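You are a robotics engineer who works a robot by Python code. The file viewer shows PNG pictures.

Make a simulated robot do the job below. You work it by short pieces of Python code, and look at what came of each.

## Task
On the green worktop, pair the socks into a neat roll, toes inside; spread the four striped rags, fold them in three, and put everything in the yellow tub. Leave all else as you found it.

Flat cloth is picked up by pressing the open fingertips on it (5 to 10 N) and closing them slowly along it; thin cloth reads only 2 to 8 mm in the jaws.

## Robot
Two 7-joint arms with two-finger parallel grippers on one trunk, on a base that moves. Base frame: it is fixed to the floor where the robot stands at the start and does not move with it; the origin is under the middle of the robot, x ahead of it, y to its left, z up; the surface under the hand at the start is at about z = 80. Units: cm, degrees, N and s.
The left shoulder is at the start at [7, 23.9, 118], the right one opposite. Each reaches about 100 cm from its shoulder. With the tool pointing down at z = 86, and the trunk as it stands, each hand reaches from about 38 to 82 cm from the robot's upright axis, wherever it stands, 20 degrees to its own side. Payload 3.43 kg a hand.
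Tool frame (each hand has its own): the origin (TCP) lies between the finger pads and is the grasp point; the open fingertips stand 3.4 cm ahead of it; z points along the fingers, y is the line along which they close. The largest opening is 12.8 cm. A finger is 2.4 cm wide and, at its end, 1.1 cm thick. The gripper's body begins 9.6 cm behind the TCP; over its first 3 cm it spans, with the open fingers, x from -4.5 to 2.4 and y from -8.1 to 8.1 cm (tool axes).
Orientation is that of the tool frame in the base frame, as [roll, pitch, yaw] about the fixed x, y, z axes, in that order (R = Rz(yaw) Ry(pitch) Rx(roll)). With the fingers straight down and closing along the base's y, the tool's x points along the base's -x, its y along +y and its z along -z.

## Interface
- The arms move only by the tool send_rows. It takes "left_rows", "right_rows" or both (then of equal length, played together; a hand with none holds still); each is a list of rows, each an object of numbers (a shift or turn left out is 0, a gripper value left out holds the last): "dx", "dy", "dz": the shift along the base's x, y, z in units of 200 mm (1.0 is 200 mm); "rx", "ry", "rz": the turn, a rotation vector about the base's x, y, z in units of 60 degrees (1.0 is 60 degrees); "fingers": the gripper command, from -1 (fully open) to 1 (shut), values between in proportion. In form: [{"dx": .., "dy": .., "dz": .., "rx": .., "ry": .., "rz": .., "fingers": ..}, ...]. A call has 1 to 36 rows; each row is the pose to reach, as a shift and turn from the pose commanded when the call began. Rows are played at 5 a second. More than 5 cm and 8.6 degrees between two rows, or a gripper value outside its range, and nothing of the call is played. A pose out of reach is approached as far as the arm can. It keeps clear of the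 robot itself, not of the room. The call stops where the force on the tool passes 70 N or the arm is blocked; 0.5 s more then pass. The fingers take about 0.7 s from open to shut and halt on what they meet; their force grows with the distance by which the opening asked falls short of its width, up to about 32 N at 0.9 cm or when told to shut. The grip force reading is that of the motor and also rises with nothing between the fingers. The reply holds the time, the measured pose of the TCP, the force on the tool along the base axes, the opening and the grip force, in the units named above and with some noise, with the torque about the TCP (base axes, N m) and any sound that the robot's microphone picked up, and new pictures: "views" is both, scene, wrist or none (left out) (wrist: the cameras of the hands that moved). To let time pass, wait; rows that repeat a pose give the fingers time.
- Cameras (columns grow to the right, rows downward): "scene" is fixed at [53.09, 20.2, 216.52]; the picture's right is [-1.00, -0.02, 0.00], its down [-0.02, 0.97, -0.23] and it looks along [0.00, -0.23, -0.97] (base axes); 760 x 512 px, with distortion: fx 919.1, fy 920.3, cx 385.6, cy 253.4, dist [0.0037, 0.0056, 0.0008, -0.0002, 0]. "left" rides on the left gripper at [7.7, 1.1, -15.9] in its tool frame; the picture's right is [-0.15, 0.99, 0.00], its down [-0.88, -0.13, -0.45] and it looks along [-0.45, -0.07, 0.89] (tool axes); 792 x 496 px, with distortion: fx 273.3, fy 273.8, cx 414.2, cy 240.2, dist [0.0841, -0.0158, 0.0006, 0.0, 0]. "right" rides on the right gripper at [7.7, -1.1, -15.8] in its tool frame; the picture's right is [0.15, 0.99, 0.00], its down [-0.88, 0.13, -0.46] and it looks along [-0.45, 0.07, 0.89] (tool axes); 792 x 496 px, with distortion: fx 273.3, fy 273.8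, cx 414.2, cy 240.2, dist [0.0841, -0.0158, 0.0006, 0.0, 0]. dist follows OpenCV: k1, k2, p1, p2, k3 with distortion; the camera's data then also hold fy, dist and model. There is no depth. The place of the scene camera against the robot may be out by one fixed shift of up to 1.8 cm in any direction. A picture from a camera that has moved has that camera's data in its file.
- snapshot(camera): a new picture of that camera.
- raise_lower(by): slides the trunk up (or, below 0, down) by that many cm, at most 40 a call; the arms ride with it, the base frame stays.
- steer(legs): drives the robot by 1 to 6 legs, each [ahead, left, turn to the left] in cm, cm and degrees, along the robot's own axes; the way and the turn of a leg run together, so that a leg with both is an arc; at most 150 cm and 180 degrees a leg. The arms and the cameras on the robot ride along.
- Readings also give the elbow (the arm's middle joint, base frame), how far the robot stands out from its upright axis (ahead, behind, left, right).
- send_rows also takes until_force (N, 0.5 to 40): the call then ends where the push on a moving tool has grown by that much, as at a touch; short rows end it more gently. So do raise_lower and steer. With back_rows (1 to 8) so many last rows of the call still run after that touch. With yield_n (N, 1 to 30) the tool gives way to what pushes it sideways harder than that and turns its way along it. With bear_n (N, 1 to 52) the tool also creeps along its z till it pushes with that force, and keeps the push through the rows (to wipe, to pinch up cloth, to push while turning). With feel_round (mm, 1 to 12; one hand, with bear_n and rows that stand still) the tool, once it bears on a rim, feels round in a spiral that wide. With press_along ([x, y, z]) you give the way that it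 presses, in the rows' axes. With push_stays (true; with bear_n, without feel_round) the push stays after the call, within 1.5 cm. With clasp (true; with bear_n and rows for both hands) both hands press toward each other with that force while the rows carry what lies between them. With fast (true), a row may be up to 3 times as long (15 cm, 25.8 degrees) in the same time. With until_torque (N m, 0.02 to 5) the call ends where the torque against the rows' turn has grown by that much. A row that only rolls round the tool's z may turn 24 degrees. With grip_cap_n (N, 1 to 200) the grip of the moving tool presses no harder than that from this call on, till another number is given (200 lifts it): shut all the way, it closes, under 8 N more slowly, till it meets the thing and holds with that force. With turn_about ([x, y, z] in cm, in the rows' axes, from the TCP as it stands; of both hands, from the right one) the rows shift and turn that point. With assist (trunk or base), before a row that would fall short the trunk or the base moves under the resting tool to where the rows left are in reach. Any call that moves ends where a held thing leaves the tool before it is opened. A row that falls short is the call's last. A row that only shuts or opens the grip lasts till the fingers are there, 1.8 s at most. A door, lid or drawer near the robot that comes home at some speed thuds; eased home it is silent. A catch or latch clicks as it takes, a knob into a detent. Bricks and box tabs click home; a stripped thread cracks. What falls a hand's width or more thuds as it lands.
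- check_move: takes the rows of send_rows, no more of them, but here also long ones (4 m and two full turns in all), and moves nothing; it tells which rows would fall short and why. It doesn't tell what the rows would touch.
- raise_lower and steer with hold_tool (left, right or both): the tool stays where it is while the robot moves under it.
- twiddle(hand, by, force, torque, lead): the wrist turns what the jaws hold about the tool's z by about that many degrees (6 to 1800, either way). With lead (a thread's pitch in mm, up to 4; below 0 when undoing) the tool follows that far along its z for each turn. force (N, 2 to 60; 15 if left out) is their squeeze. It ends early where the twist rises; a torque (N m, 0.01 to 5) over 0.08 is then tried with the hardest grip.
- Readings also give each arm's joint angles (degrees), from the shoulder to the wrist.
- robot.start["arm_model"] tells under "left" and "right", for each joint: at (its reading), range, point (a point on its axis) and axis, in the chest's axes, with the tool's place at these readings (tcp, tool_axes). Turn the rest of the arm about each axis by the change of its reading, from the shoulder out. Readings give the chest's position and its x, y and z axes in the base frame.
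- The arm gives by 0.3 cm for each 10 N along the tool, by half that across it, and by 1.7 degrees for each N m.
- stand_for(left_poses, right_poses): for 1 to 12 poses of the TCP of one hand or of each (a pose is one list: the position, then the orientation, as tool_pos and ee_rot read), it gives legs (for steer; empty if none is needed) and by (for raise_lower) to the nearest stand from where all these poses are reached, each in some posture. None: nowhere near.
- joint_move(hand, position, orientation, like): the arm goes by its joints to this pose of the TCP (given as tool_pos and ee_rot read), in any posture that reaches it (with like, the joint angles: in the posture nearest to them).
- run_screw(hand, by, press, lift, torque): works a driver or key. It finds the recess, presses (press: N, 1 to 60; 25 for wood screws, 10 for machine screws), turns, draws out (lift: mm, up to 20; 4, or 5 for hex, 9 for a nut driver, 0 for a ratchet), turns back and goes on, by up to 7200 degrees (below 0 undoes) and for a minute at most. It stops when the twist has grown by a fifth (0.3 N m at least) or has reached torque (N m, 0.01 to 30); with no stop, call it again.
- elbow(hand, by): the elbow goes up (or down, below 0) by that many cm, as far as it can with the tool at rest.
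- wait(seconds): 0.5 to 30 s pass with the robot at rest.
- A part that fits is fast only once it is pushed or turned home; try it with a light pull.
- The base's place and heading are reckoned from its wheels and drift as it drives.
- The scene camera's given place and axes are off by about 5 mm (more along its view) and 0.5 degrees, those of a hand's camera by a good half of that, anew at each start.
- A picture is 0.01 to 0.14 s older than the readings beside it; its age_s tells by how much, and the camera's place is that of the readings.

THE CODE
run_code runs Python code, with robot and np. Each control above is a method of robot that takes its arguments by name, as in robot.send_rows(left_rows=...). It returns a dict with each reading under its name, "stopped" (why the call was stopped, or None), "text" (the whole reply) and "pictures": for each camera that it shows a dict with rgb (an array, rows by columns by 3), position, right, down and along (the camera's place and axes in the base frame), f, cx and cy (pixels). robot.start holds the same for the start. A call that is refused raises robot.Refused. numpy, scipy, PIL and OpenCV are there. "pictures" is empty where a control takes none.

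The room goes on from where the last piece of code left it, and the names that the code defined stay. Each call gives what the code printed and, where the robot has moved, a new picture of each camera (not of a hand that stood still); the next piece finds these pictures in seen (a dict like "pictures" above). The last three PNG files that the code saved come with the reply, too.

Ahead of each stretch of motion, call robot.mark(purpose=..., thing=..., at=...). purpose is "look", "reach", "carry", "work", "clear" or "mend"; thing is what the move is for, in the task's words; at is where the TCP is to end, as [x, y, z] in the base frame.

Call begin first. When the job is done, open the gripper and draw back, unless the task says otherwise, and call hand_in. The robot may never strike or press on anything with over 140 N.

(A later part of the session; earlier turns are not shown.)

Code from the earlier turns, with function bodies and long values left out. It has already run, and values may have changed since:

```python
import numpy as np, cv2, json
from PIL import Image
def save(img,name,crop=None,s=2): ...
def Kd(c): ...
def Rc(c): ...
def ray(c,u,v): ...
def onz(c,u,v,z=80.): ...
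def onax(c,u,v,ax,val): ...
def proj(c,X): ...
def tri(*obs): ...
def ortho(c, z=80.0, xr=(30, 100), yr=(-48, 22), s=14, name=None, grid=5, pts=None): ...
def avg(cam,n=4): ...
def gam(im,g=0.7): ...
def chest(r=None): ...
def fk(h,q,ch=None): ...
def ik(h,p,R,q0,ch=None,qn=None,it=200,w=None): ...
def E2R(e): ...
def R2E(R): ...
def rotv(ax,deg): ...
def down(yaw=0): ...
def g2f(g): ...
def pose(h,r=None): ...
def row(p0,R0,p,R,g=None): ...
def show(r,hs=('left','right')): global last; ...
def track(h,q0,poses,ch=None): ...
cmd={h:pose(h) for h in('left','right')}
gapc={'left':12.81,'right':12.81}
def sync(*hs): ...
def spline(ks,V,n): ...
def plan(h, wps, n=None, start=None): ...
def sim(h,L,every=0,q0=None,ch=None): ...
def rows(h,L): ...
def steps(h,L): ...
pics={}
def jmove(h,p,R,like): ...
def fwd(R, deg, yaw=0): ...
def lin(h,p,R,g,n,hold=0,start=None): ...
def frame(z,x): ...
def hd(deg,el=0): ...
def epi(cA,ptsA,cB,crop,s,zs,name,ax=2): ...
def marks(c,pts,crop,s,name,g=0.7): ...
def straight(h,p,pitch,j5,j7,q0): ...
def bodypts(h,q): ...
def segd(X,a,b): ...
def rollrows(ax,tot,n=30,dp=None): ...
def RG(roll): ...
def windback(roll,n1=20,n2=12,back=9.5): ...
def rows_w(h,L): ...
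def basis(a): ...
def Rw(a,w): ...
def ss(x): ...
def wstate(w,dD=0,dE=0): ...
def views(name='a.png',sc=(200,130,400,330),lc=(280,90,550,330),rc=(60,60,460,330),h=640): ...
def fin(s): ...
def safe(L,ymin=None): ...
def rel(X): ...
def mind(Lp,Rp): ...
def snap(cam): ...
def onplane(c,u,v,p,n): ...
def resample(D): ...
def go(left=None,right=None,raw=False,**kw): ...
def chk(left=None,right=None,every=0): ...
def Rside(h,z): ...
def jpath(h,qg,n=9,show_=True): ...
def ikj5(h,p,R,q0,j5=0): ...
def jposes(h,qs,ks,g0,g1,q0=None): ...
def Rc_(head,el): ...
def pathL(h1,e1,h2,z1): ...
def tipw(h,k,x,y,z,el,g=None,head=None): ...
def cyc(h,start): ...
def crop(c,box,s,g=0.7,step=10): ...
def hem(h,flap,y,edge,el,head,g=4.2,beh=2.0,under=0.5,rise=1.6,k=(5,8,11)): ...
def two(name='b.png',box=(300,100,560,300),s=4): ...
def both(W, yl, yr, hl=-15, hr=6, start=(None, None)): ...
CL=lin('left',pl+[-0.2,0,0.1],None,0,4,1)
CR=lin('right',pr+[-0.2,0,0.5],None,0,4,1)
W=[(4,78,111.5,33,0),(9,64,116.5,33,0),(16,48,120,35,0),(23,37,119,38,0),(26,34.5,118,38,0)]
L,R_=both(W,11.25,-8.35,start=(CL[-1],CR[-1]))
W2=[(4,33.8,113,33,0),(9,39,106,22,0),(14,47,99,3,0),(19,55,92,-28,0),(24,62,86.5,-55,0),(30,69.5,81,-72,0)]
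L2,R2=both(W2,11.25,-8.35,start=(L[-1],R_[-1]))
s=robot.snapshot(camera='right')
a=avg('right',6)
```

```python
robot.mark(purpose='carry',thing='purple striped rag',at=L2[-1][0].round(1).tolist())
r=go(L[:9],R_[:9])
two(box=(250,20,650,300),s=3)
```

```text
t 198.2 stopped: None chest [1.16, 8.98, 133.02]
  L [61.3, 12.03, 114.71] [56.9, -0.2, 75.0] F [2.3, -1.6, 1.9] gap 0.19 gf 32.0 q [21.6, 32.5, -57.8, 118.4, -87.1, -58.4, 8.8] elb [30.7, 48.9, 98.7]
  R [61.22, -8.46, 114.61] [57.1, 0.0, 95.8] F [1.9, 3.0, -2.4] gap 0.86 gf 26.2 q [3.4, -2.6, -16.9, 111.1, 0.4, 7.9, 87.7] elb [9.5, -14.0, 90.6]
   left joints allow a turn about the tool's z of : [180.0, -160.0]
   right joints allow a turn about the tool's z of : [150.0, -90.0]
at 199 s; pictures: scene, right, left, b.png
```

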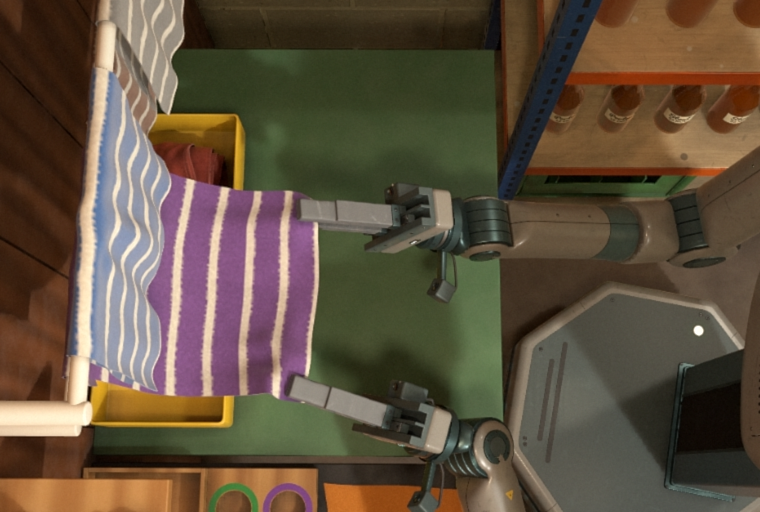

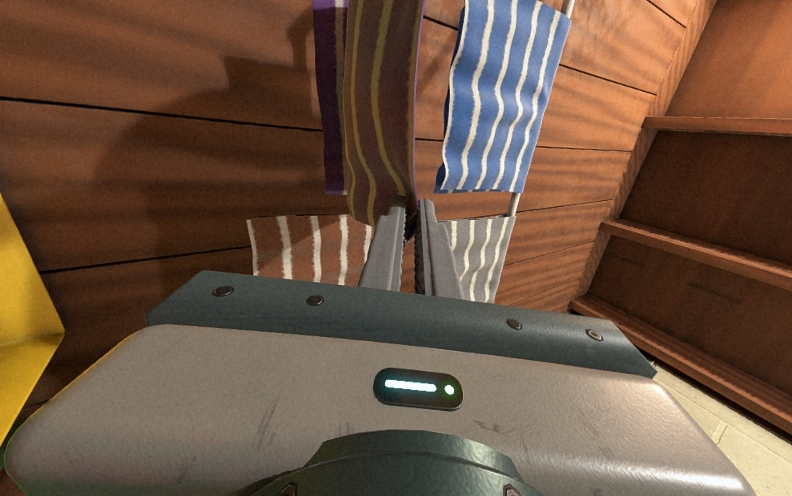

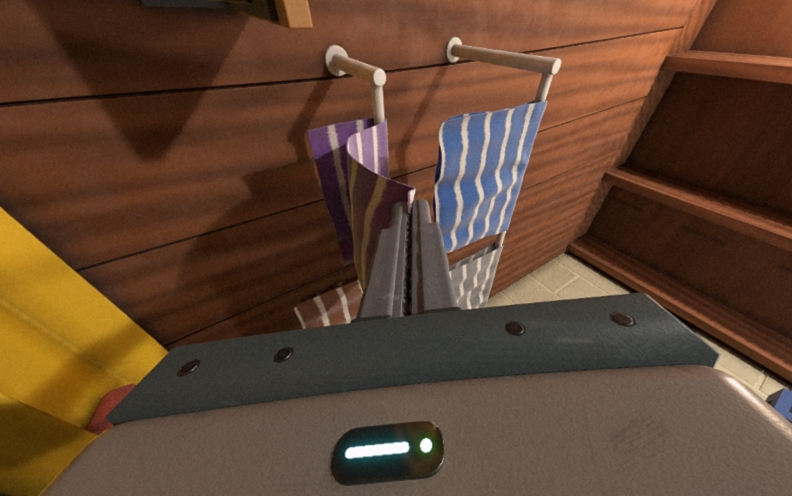

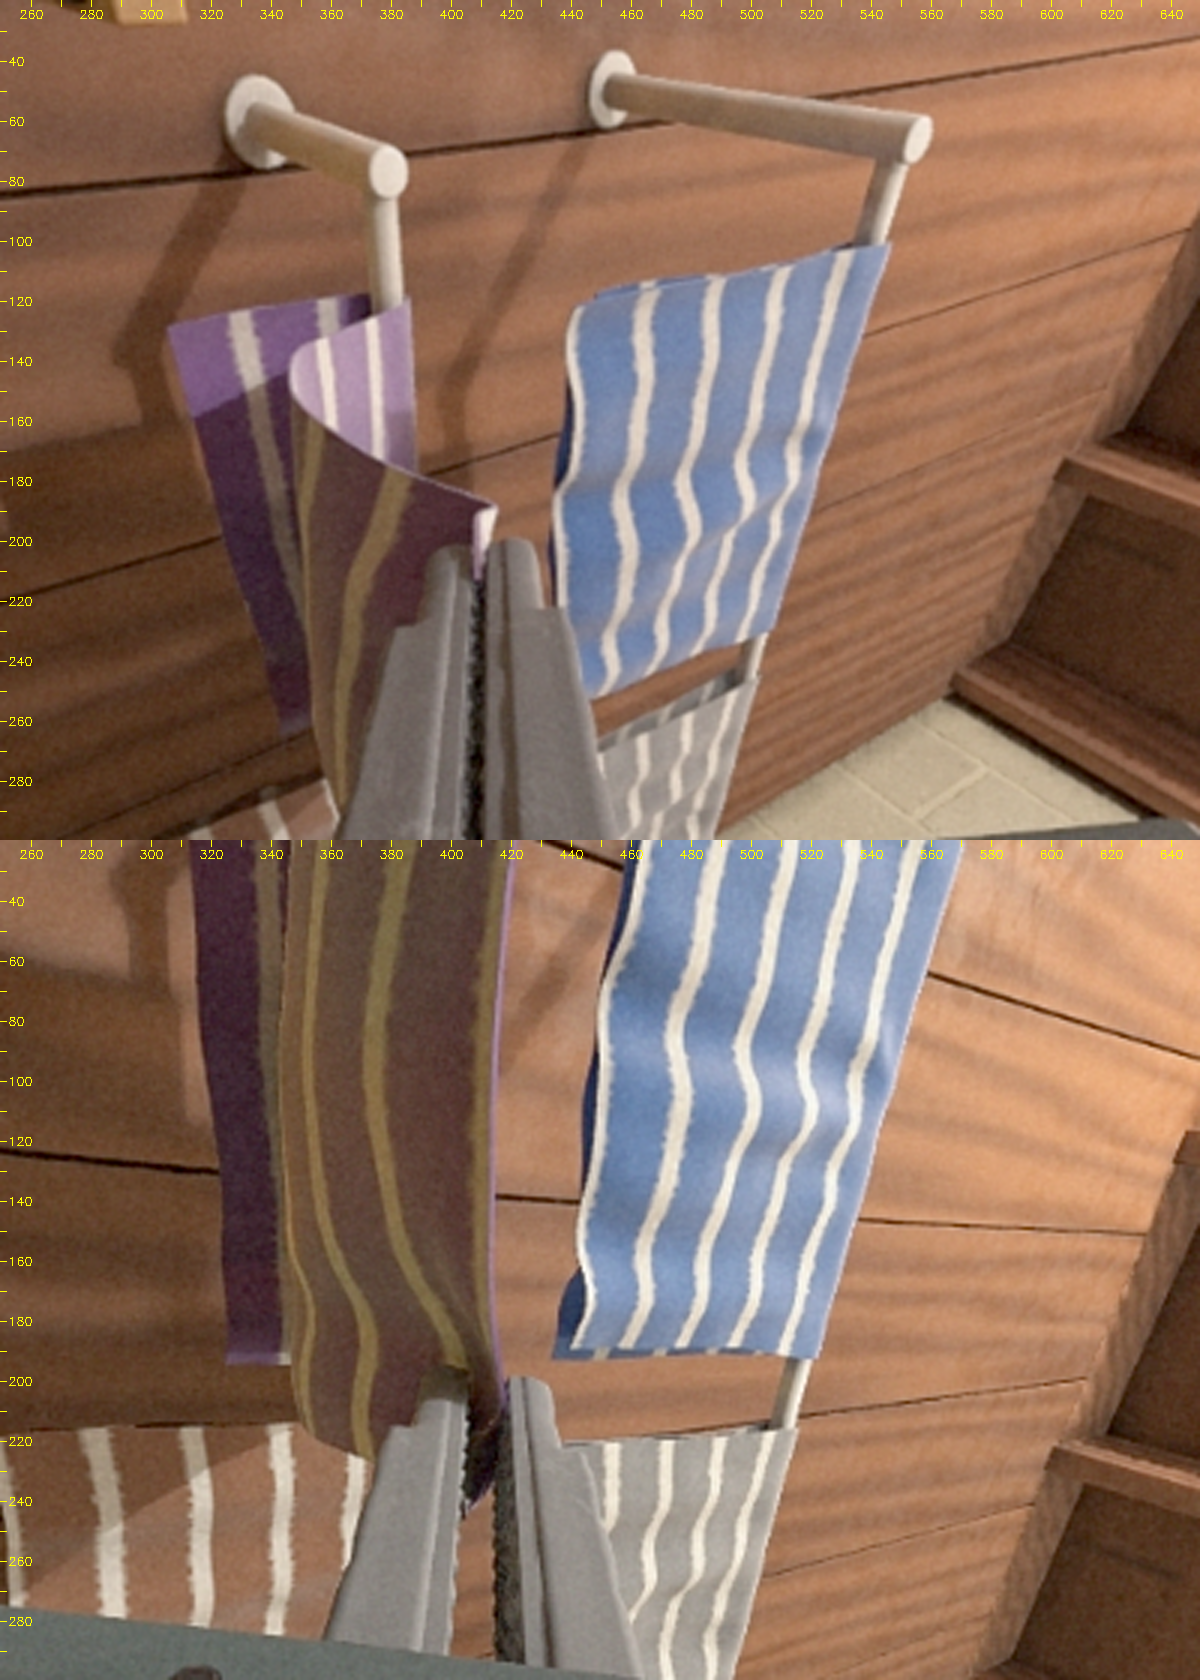

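```python
cL3=pics['left']; cR3=pics['right']; cS3=snap('scene')
r=go(L[9:],R_[9:])
```

```text
t 203.8 stopped: None chest [0.81, 8.98, 133.09]
  L [31.89, 11.98, 115.94] [52.0, 0.0, 75.0] F [2.7, -2.3, 2.5] gap 0.19 gf 32.4 q [-2.8, 30.0, -77.7, 137.5, -121.1, -68.1, -5.6] elb [14.0, 49.9, 94.4]
  R [31.8, -8.49, 115.9] [52.1, 0.2, 95.7] F [1.6, 2.5, -2.0] gap 0.86 gf 26.5 q [-36.7, 6.4, -19.7, 139.7, -3.1, 25.1, 85.1] elb [-19.9, -15.4, 97.1]
   left joints allow a turn about the tool's z of : [40.0, -200.0]
   right joints allow a turn about the tool's z of : [60.0, -80.0]
at 204 s; pictures: scene, right, left
```

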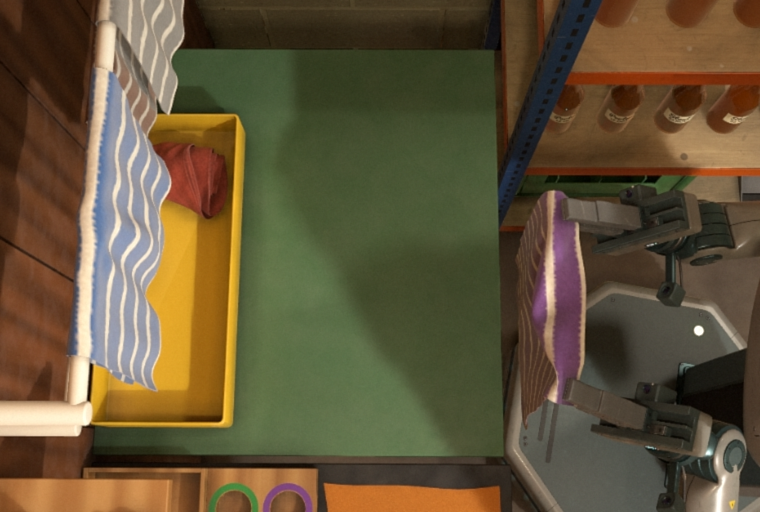

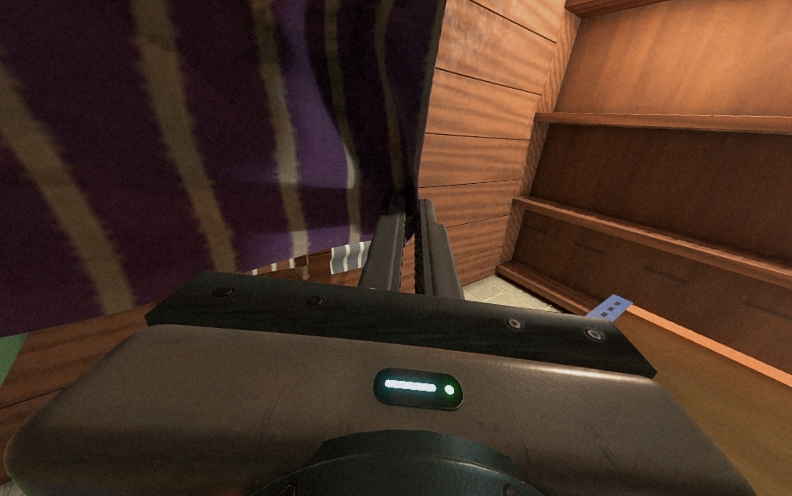

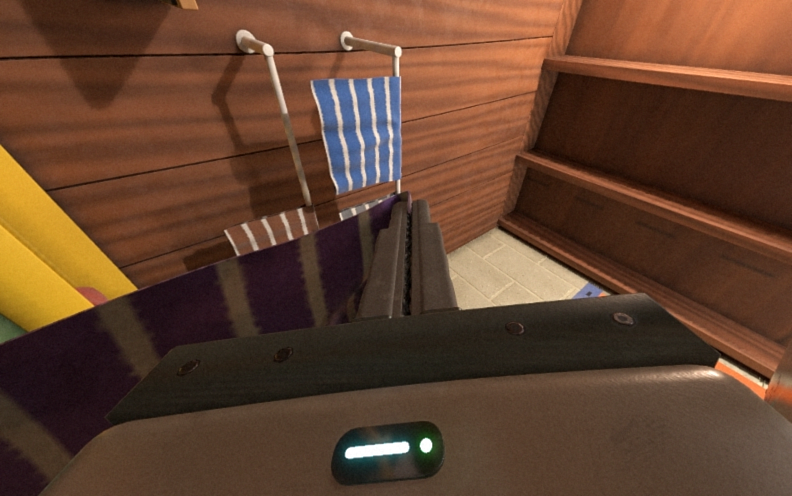

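```python
W2=[(3,34,113,33,0),(8,39,106,22,0),(13,47,99,3,0),(18,55,92,-28,0),(23,62,86.5,-55,0),(29,69.3,81.2,-72,0)]
L2,R2=both(W2,11.25,-8.35)
chk(L2,R2); ok=safe(R2)
if ok>1.5:
    r=go(L2,R2)
    ortho(snap('scene'),80.3,(28,82),(-22,22),20,'a.png')
```

```text
steps left 29 (np.float64(2.04), np.float64(6.66))
 sim left err 0.01 margins [ 61.  45.  69.   8.  44.  27. 122.] q end [ 38.7  21.7 -49.2  89.7  30.9 -87.2 -50.1] elb end [ 40.6  39.9 102.9] elb y 39.9 51.7 zmin 94.6
 steps right 29 (np.float64(2.04), np.float64(6.66))
 sim right err 0.01 margins [ 26.  12. 128.   6. 161.  23.  84.] q end [ 30.5 -10.9 -10.9  77.2  -3.  -91.5  87.7] elb end [ 28.3 -11.5  98.7] elb y -15.8 -11.3 zmin 90.4
 check: every row is in reach
 shelf clearance 13.1 elbow end [ 28.3 -11.5  98.7]
t 213.1 stopped: None chest [1.28, 8.96, 133.03]
  L [68.3, 11.65, 84.46] [161.7, 0.3, 75.2] F [-0.9, 0.5, 0.2] gap 0.19 gf 32.4 q [38.1, 22.4, -49.0, 92.3, 30.5, -87.9, -49.0] elb [40.6, 40.4, 102.5]
  R [68.29, -8.24, 84.38] [162.1, -0.1, 95.8] F [-0.5, 1.1, -0.1] gap 0.89 gf 27.3 q [30.0, -9.2, -13.9, 79.7, -1.0, -92.8, 90.3] elb [28.2, -12.5, 98.1]
   left joints allow a turn about the tool's z of : [170.0, -160.0]
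   right joints allow a turn about the tool's z of : [10.0, -320.0]
at 213 s; pictures: scene, right, left, a.png
```

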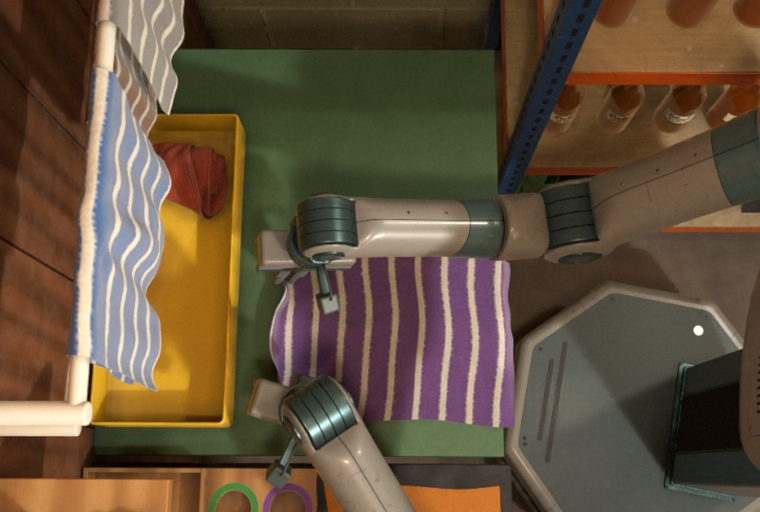

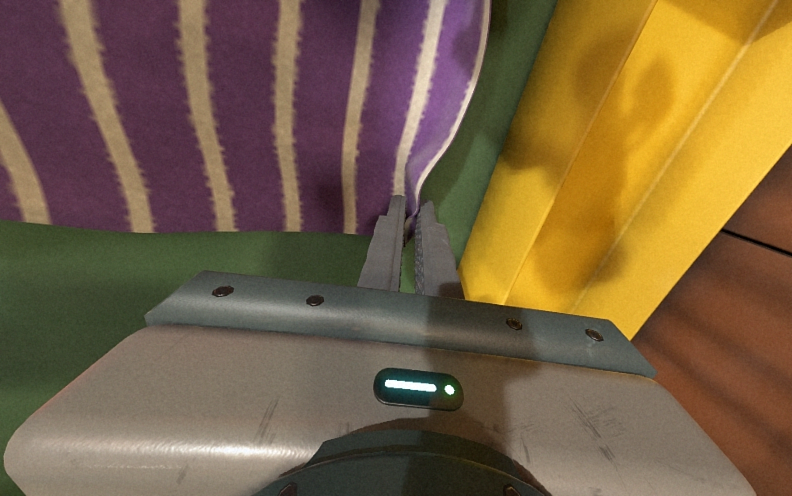

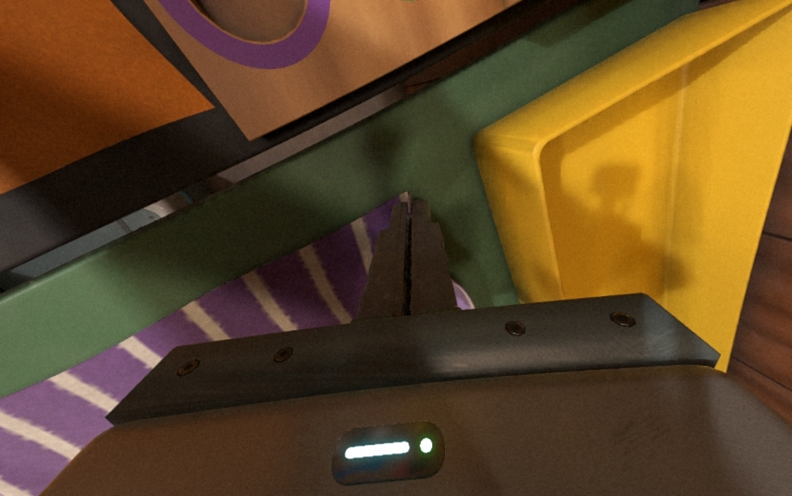

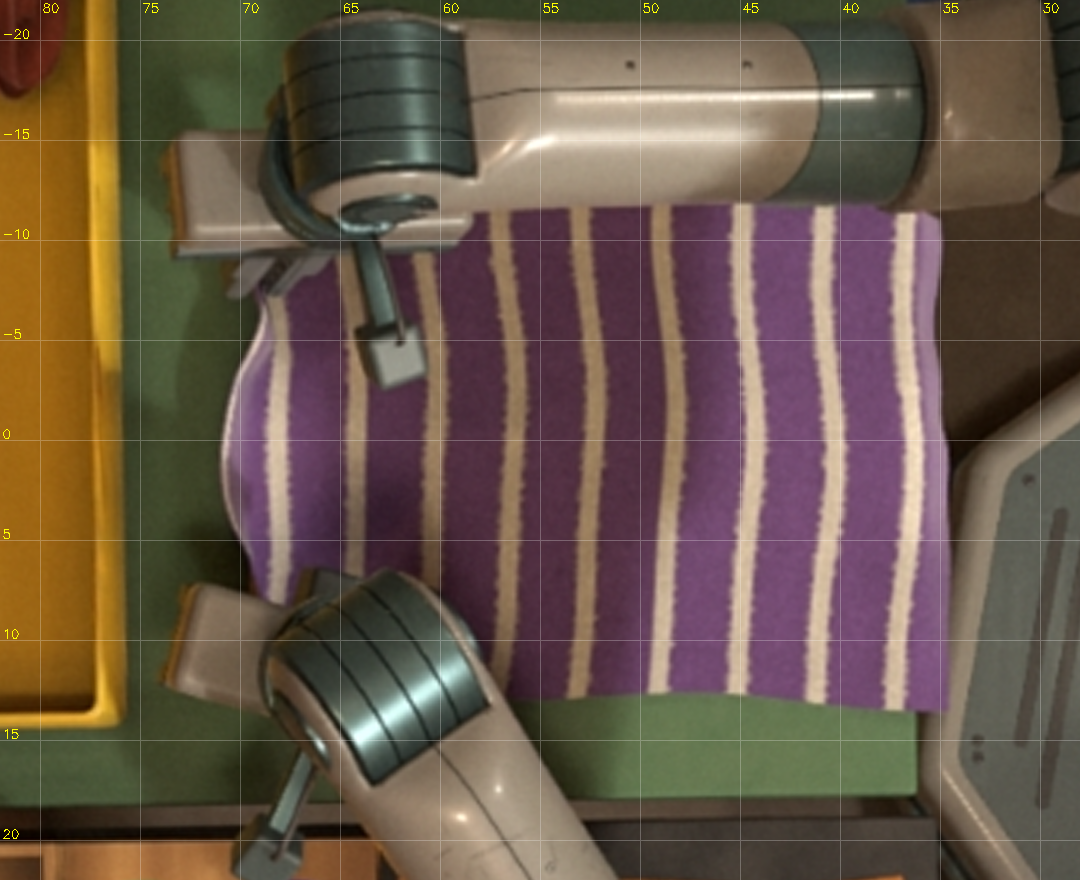

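```python
robot.mark(purpose='clear',thing='purple striped rag',at=[70.5,11.3,87])
L,R_=both([(3,71.0,81.6,-75,3.4,-14,6),(5,71.6,82.4,-80,3.6,-11,5),(8,71.0,84.2,-88,3.6,-6,3)],11.0,-8.9)
chk(L,R_)
r=go(L,R_)
ortho(snap('scene'),80.3,(28,82),(-22,22),20,'a.png')
two(box=(250,60,600,320),s=3)
```

```text
steps left 8 (np.float64(0.76), np.float64(3.7))
 sim left err 0 margins [105.  38.  98.  55. 124.  15. 120.] q end [  48.2   14.8  -45.6   73.4   40.4 -100.1  -49.2] elb end [ 45.7  34.1 106.8] elb y 34.1 39.6 zmin 102.9
 steps right 8 (np.float64(0.79), np.float64(3.23))
 sim right err 0 margins [ 98.  11. 134.  55. 164.  13.  79.] q end [  45.9  -11.7  -10.9   56.8   -0.2 -101.9   92.8] elb end [ 36.8 -12.3 106.3] elb y -12.9 -12.3 zmin 98.8
 check: every row is in reach
t 216.1 stopped: None chest [1.39, 8.93, 133.03]
  L [70.97, 11.11, 87.59] [178.1, 0.0, 83.8] F [-0.5, -0.3, 0.4] gap 3.44 gf 0.0 q [48.0, 15.4, -45.6, 75.1, 40.7, -100.7, -48.7] elb [45.6, 34.5, 106.7]
  R [70.99, -8.77, 87.59] [178.1, -0.1, 93.1] F [-0.6, -0.9, -1.2] gap 3.38 gf 0.1 q [45.1, -11.9, -10.7, 58.8, -0.7, -103.0, 92.5] elb [36.5, -12.2, 105.9]
   left joints allow a turn about the tool's z of : [130.0, -230.0]
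   right joints allow a turn about the tool's z of : [50.0, -290.0]
at 216 s; pictures: scene, right, left, a.png, b.png
```

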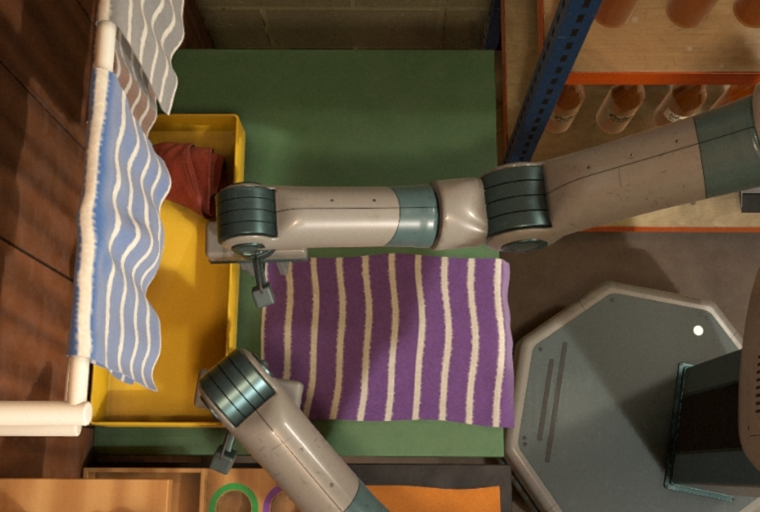

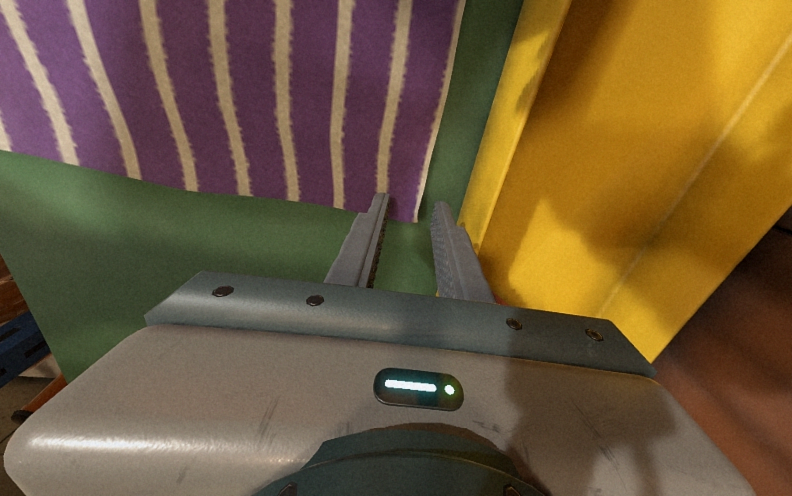

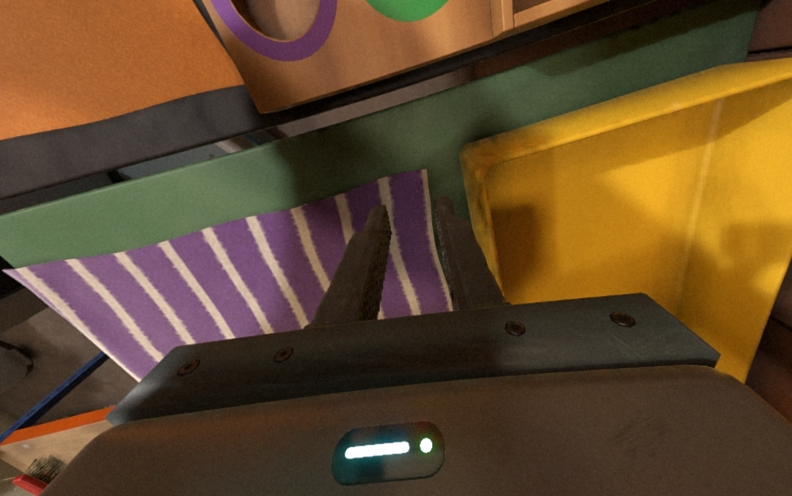

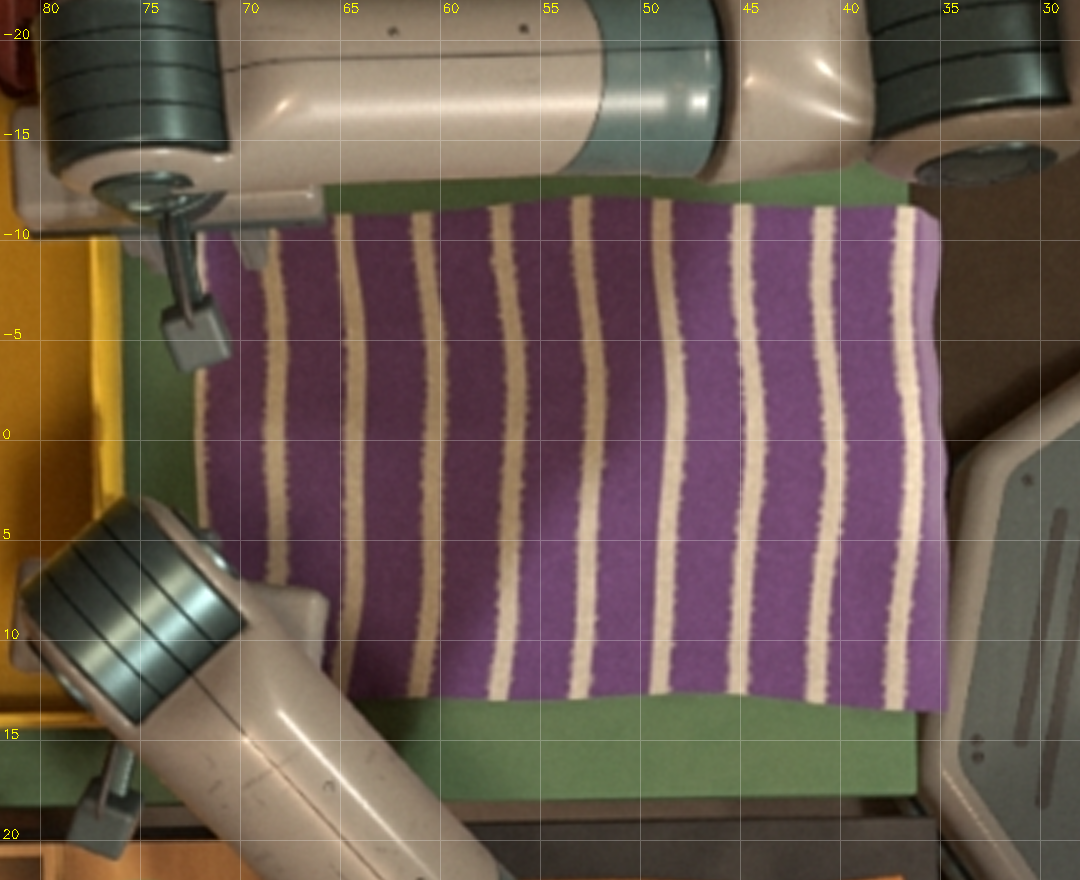

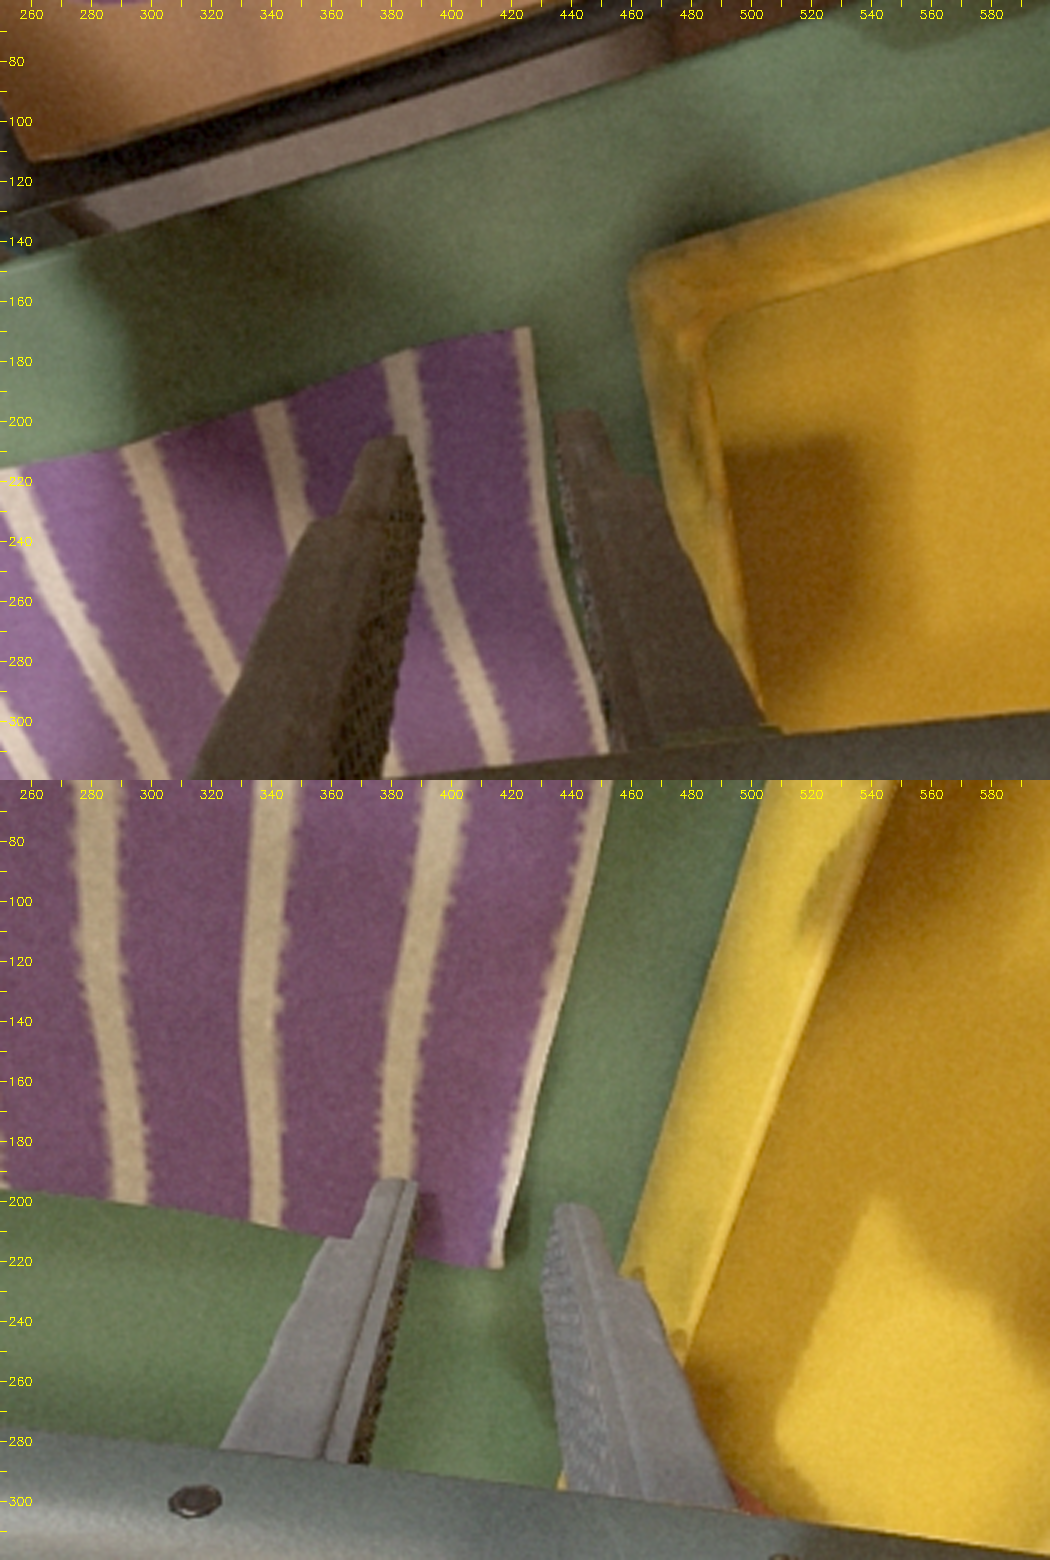

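```python
a=pics['left']; b=pics['right']
print(onz(a,426+2,169+1,80.3),onz(a,432+2,230+1,80.3),onz(b,416.5+5,222.5+3.3,80.3),onz(b,423+5,185+3.3,80.3))
print(onz(a,426,169,80.3),onz(b,416.5,222.5,80.3))
```

```text
[72.99311317 13.28277386 80.3       ] [72.23981335  7.63204669 80.3       ] [ 72.38188656 -11.13358232  80.3       ] [72.18418619 -7.57030636 80.3       ]
[72.84950595 13.40706296 80.3       ] [ 71.85958596 -10.89466203  80.3       ]
at 216 s; pictures: none, as the robot has not moved
```

```python
def tipL(h,W,start=None): return plan(h,[tipw(h,*w) for w in W],start=start)
def pinch(h,still,n=8,hold=2):
    # still: +1 the finger on the +tool-y side stays, -1 the other, 0 both move
    p,R=cmd[h]; g=gapc[h]; d=R[:,1].copy(); d[2]=0; d/=np.linalg.norm(d)
    return lin(h,p+still*d*g/2,None,0,n,hold)
L=tipL('left',[(4,71.1,11.4,80.45,-92.5,3.8,-6)]); R_=tipL('right',[(4,70.7,-9.2,80.45,-92.5,3.8,2)])
chk(L,R_)
robot.mark(purpose='reach',thing='purple striped rag',at=L[-1][0].round(1).tolist())
r=go(L,R_)
print(cmd['left'][1][:,1],cmd['right'][1][:,1])
r=go([L[-1]]*2+pinch('left',-1),[R_[-1]]*2+pinch('right',-1),bear_n=7)
two(box=(300,120,540,280),s=4)
```

```text
steps left 4 (np.float64(1.21), np.float64(1.43))
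 sim left err 0 margins [114.  36. 101.  62. 122.  15. 119.] q end [ 48.8  12.8 -46.2  63.8  41.8 -97.1 -53.3] elb end [ 46.   32.5 106.9] elb y 32.5 33.9 zmin 106.8
 steps right 4 (np.float64(1.2), np.float64(1.47))
 sim right err 0 margins [112.  11. 137.  42. 163.  14.  79.] q end [ 48.9 -12.1  -9.7  44.5  -0.3 -97.   93.4] elb end [ 38.2 -12.3 108. ] elb y -12.3 -12.2 zmin 106.4
 check: every row is in reach
t 217.9 stopped: None chest [1.41, 8.92, 133.03]
  L [71.31, 11.51, 83.8] [-177.6, 0.1, 83.8] F [0.0, -0.3, 0.4] gap 3.72 gf 0.1 q [48.3, 13.4, -46.0, 65.7, 41.8, -97.7, -52.9] elb [45.7, 33.0, 106.7]
  R [70.9, -9.08, 83.77] [-177.5, -0.1, 91.9] F [-0.6, -0.1, 0.2] gap 3.69 gf 0.1 q [47.9, -12.2, -9.6, 46.9, -0.7, -98.2, 93.4] elb [37.8, -12.2, 107.5]
   left joints allow a turn about the tool's z of : [130.0, -260.0]
   right joints allow a turn about the tool's z of : [80.0, -290.0]
[ 0.99357533 -0.10442898 -0.04361939] [ 0.99843963  0.03486628 -0.04361939]
t 220.5 stopped: None chest [1.25, 8.95, 133.04]
  L [69.46, 11.66, 83.5] [-177.9, -0.1, 83.8] F [1.8, -1.5, 6.9] gap 0.25 gf 32.1 q [46.2, 14.6, -46.2, 70.4, 41.4, -98.8, -50.7] elb [44.8, 34.0, 105.6]
  R [69.13, -9.08, 83.57] [-177.6, 0.1, 92.1] F [1.3, 0.4, 6.9] gap 0.27 gf 32.1 q [44.3, -11.9, -10.2, 53.5, -1.3, -101.2, 93.1] elb [36.1, -12.1, 105.4]
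   left_mean force : [1.47, -1.21, 6.43]
   right_mean force : [1.72, 0.4, 6.82]
   left joints allow a turn about the tool's z of : [130.0, -240.0]
   right joints allow a turn about the tool's z of : [50.0, -290.0]
at 221 s; pictures: scene, right, left, b.png
```

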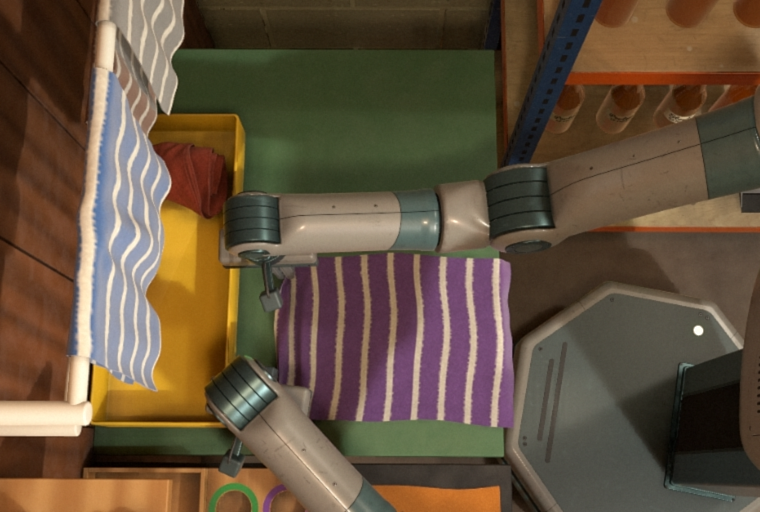

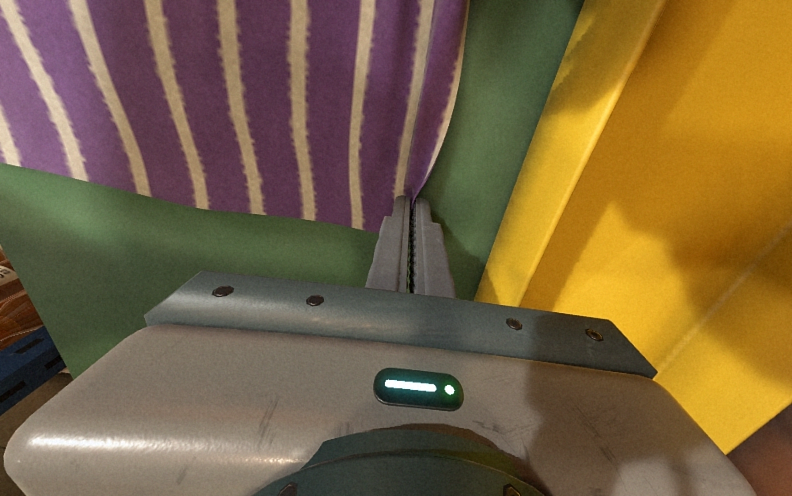

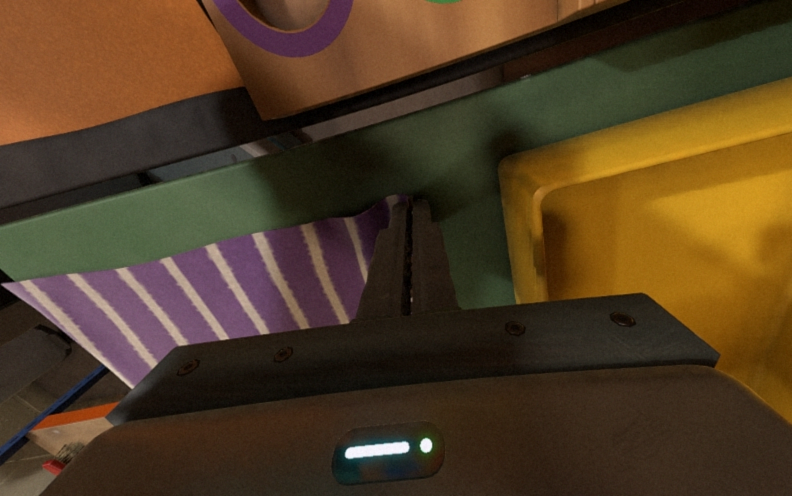

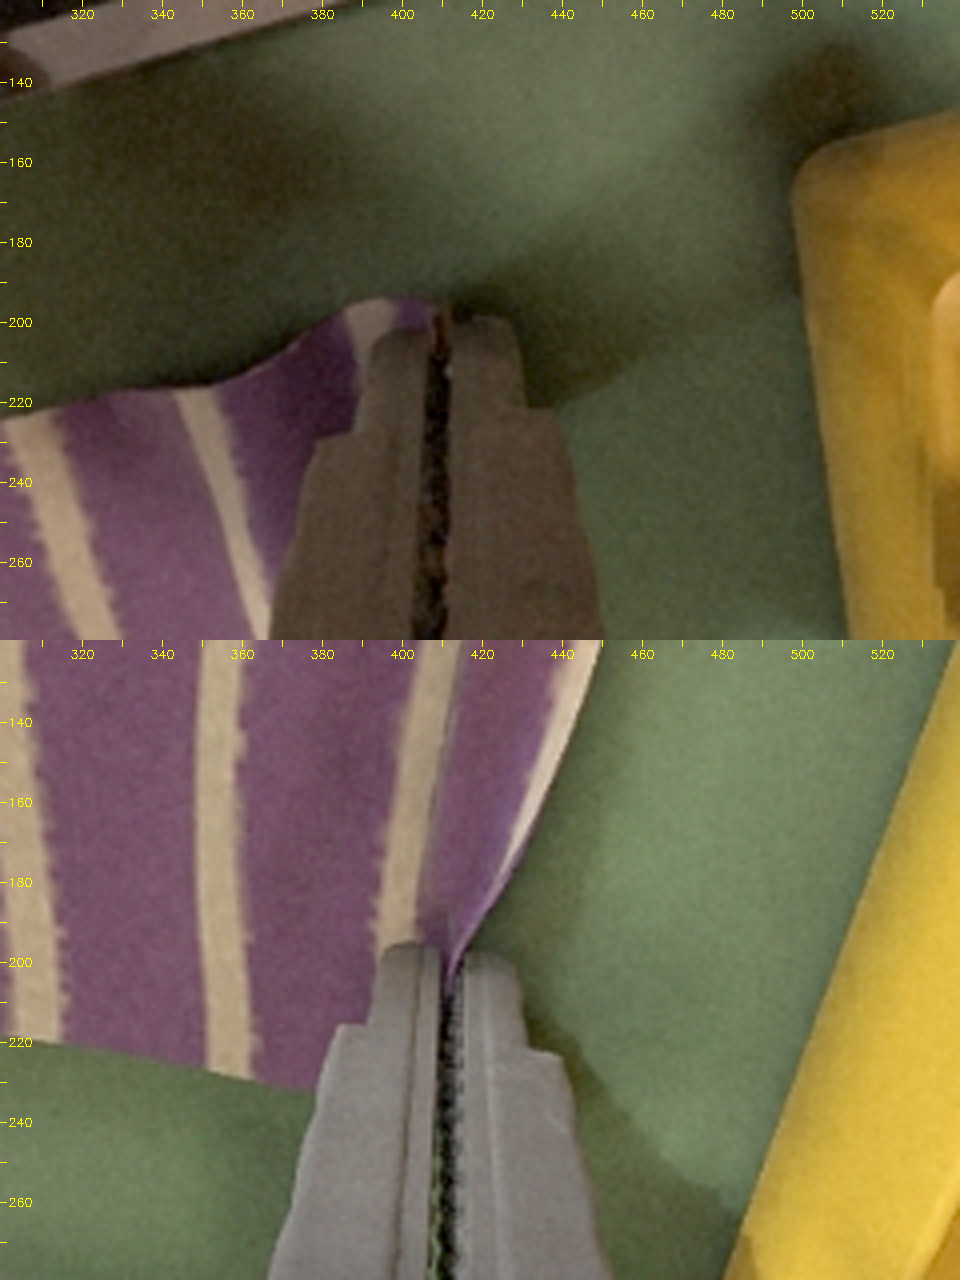

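```python
W=[(2,68.8,82.2,-90,0,-6,2),(5,65.8,85.3,-80,0,-7,2),(9,59.5,86.4,-66,0,-8,3),(13,53.5,84.2,-56,0,-8,3),(16,50.9,81.7,-52,0,-8,3)]
L,R_=both(W,11.55,-9.15)
chk(L,R_); ok=safe(R_)
```

```text
steps left 16 (np.float64(1.9), np.float64(3.79))
 sim left err 0 margins [ 84.  38.  84.  18. 123.  13. 122.] q end [ 18.2  28.4 -63.2 125.7  -6.2 -93.2 -22.1] elb end [28.3 46.5 96.5] elb y 34.2 46.5 zmin 96.5
 steps right 16 (np.float64(1.9), np.float64(3.73))
 sim right err 0 margins [ 61.  11. 129.  22. 159.   8.  79.] q end [ -4.9  -1.5 -18.1 121.9  -5.3 -79.8  92.9] elb end [  3.2 -13.6  90.2] elb y -13.6 -12.1 zmin 90.2
 check: every row is in reach
 shelf clearance 13.1 elbow end [  3.2 -13.6  90.2]
at 221 s; pictures: scene
```

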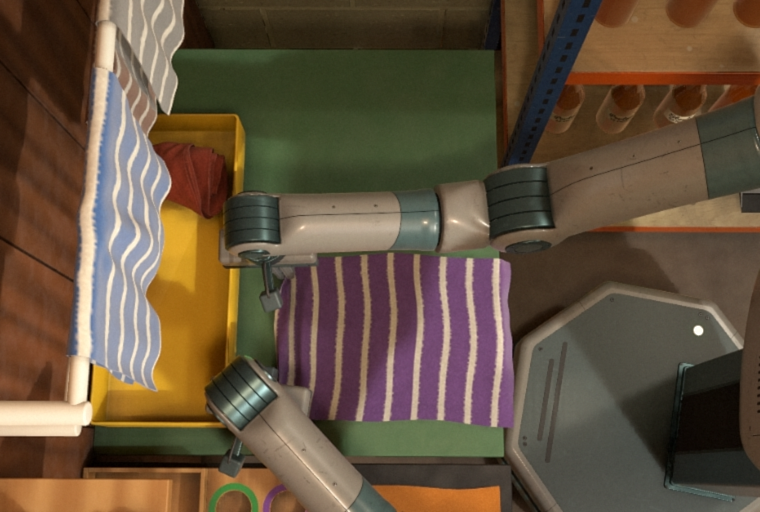

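```python
robot.mark(purpose='work',thing='purple striped rag',at=L[-1][0].round(1).tolist())
r=go(L,R_)
ortho(snap('scene'),80.5,(28,82),(-22,22),20,'a.png')
two(box=(250,60,600,320),s=3)
```

```text
t 224.3 stopped: None chest [1.04, 8.96, 133.11]
  L [48.69, 11.83, 84.1] [142.6, 0.2, 82.2] F [-0.2, 0.2, -0.2] gap 0.25 gf 32.0 q [17.8, 28.3, -63.1, 125.8, -6.1, -93.4, -21.9] elb [28.2, 46.4, 96.4]
  R [48.64, -9.31, 84.06] [142.2, -0.3, 93.0] F [1.1, 2.0, -0.7] gap 0.25 gf 31.9 q [-5.6, -1.5, -17.8, 122.2, -5.0, -79.4, 92.7] elb [2.8, -13.6, 90.2]
   left joints allow a turn about the tool's z of : [230.0, -140.0]
   right joints allow a turn about the tool's z of : [20.0, -360.0]
at 225 s; pictures: scene, right, left, a.png, b.png
```

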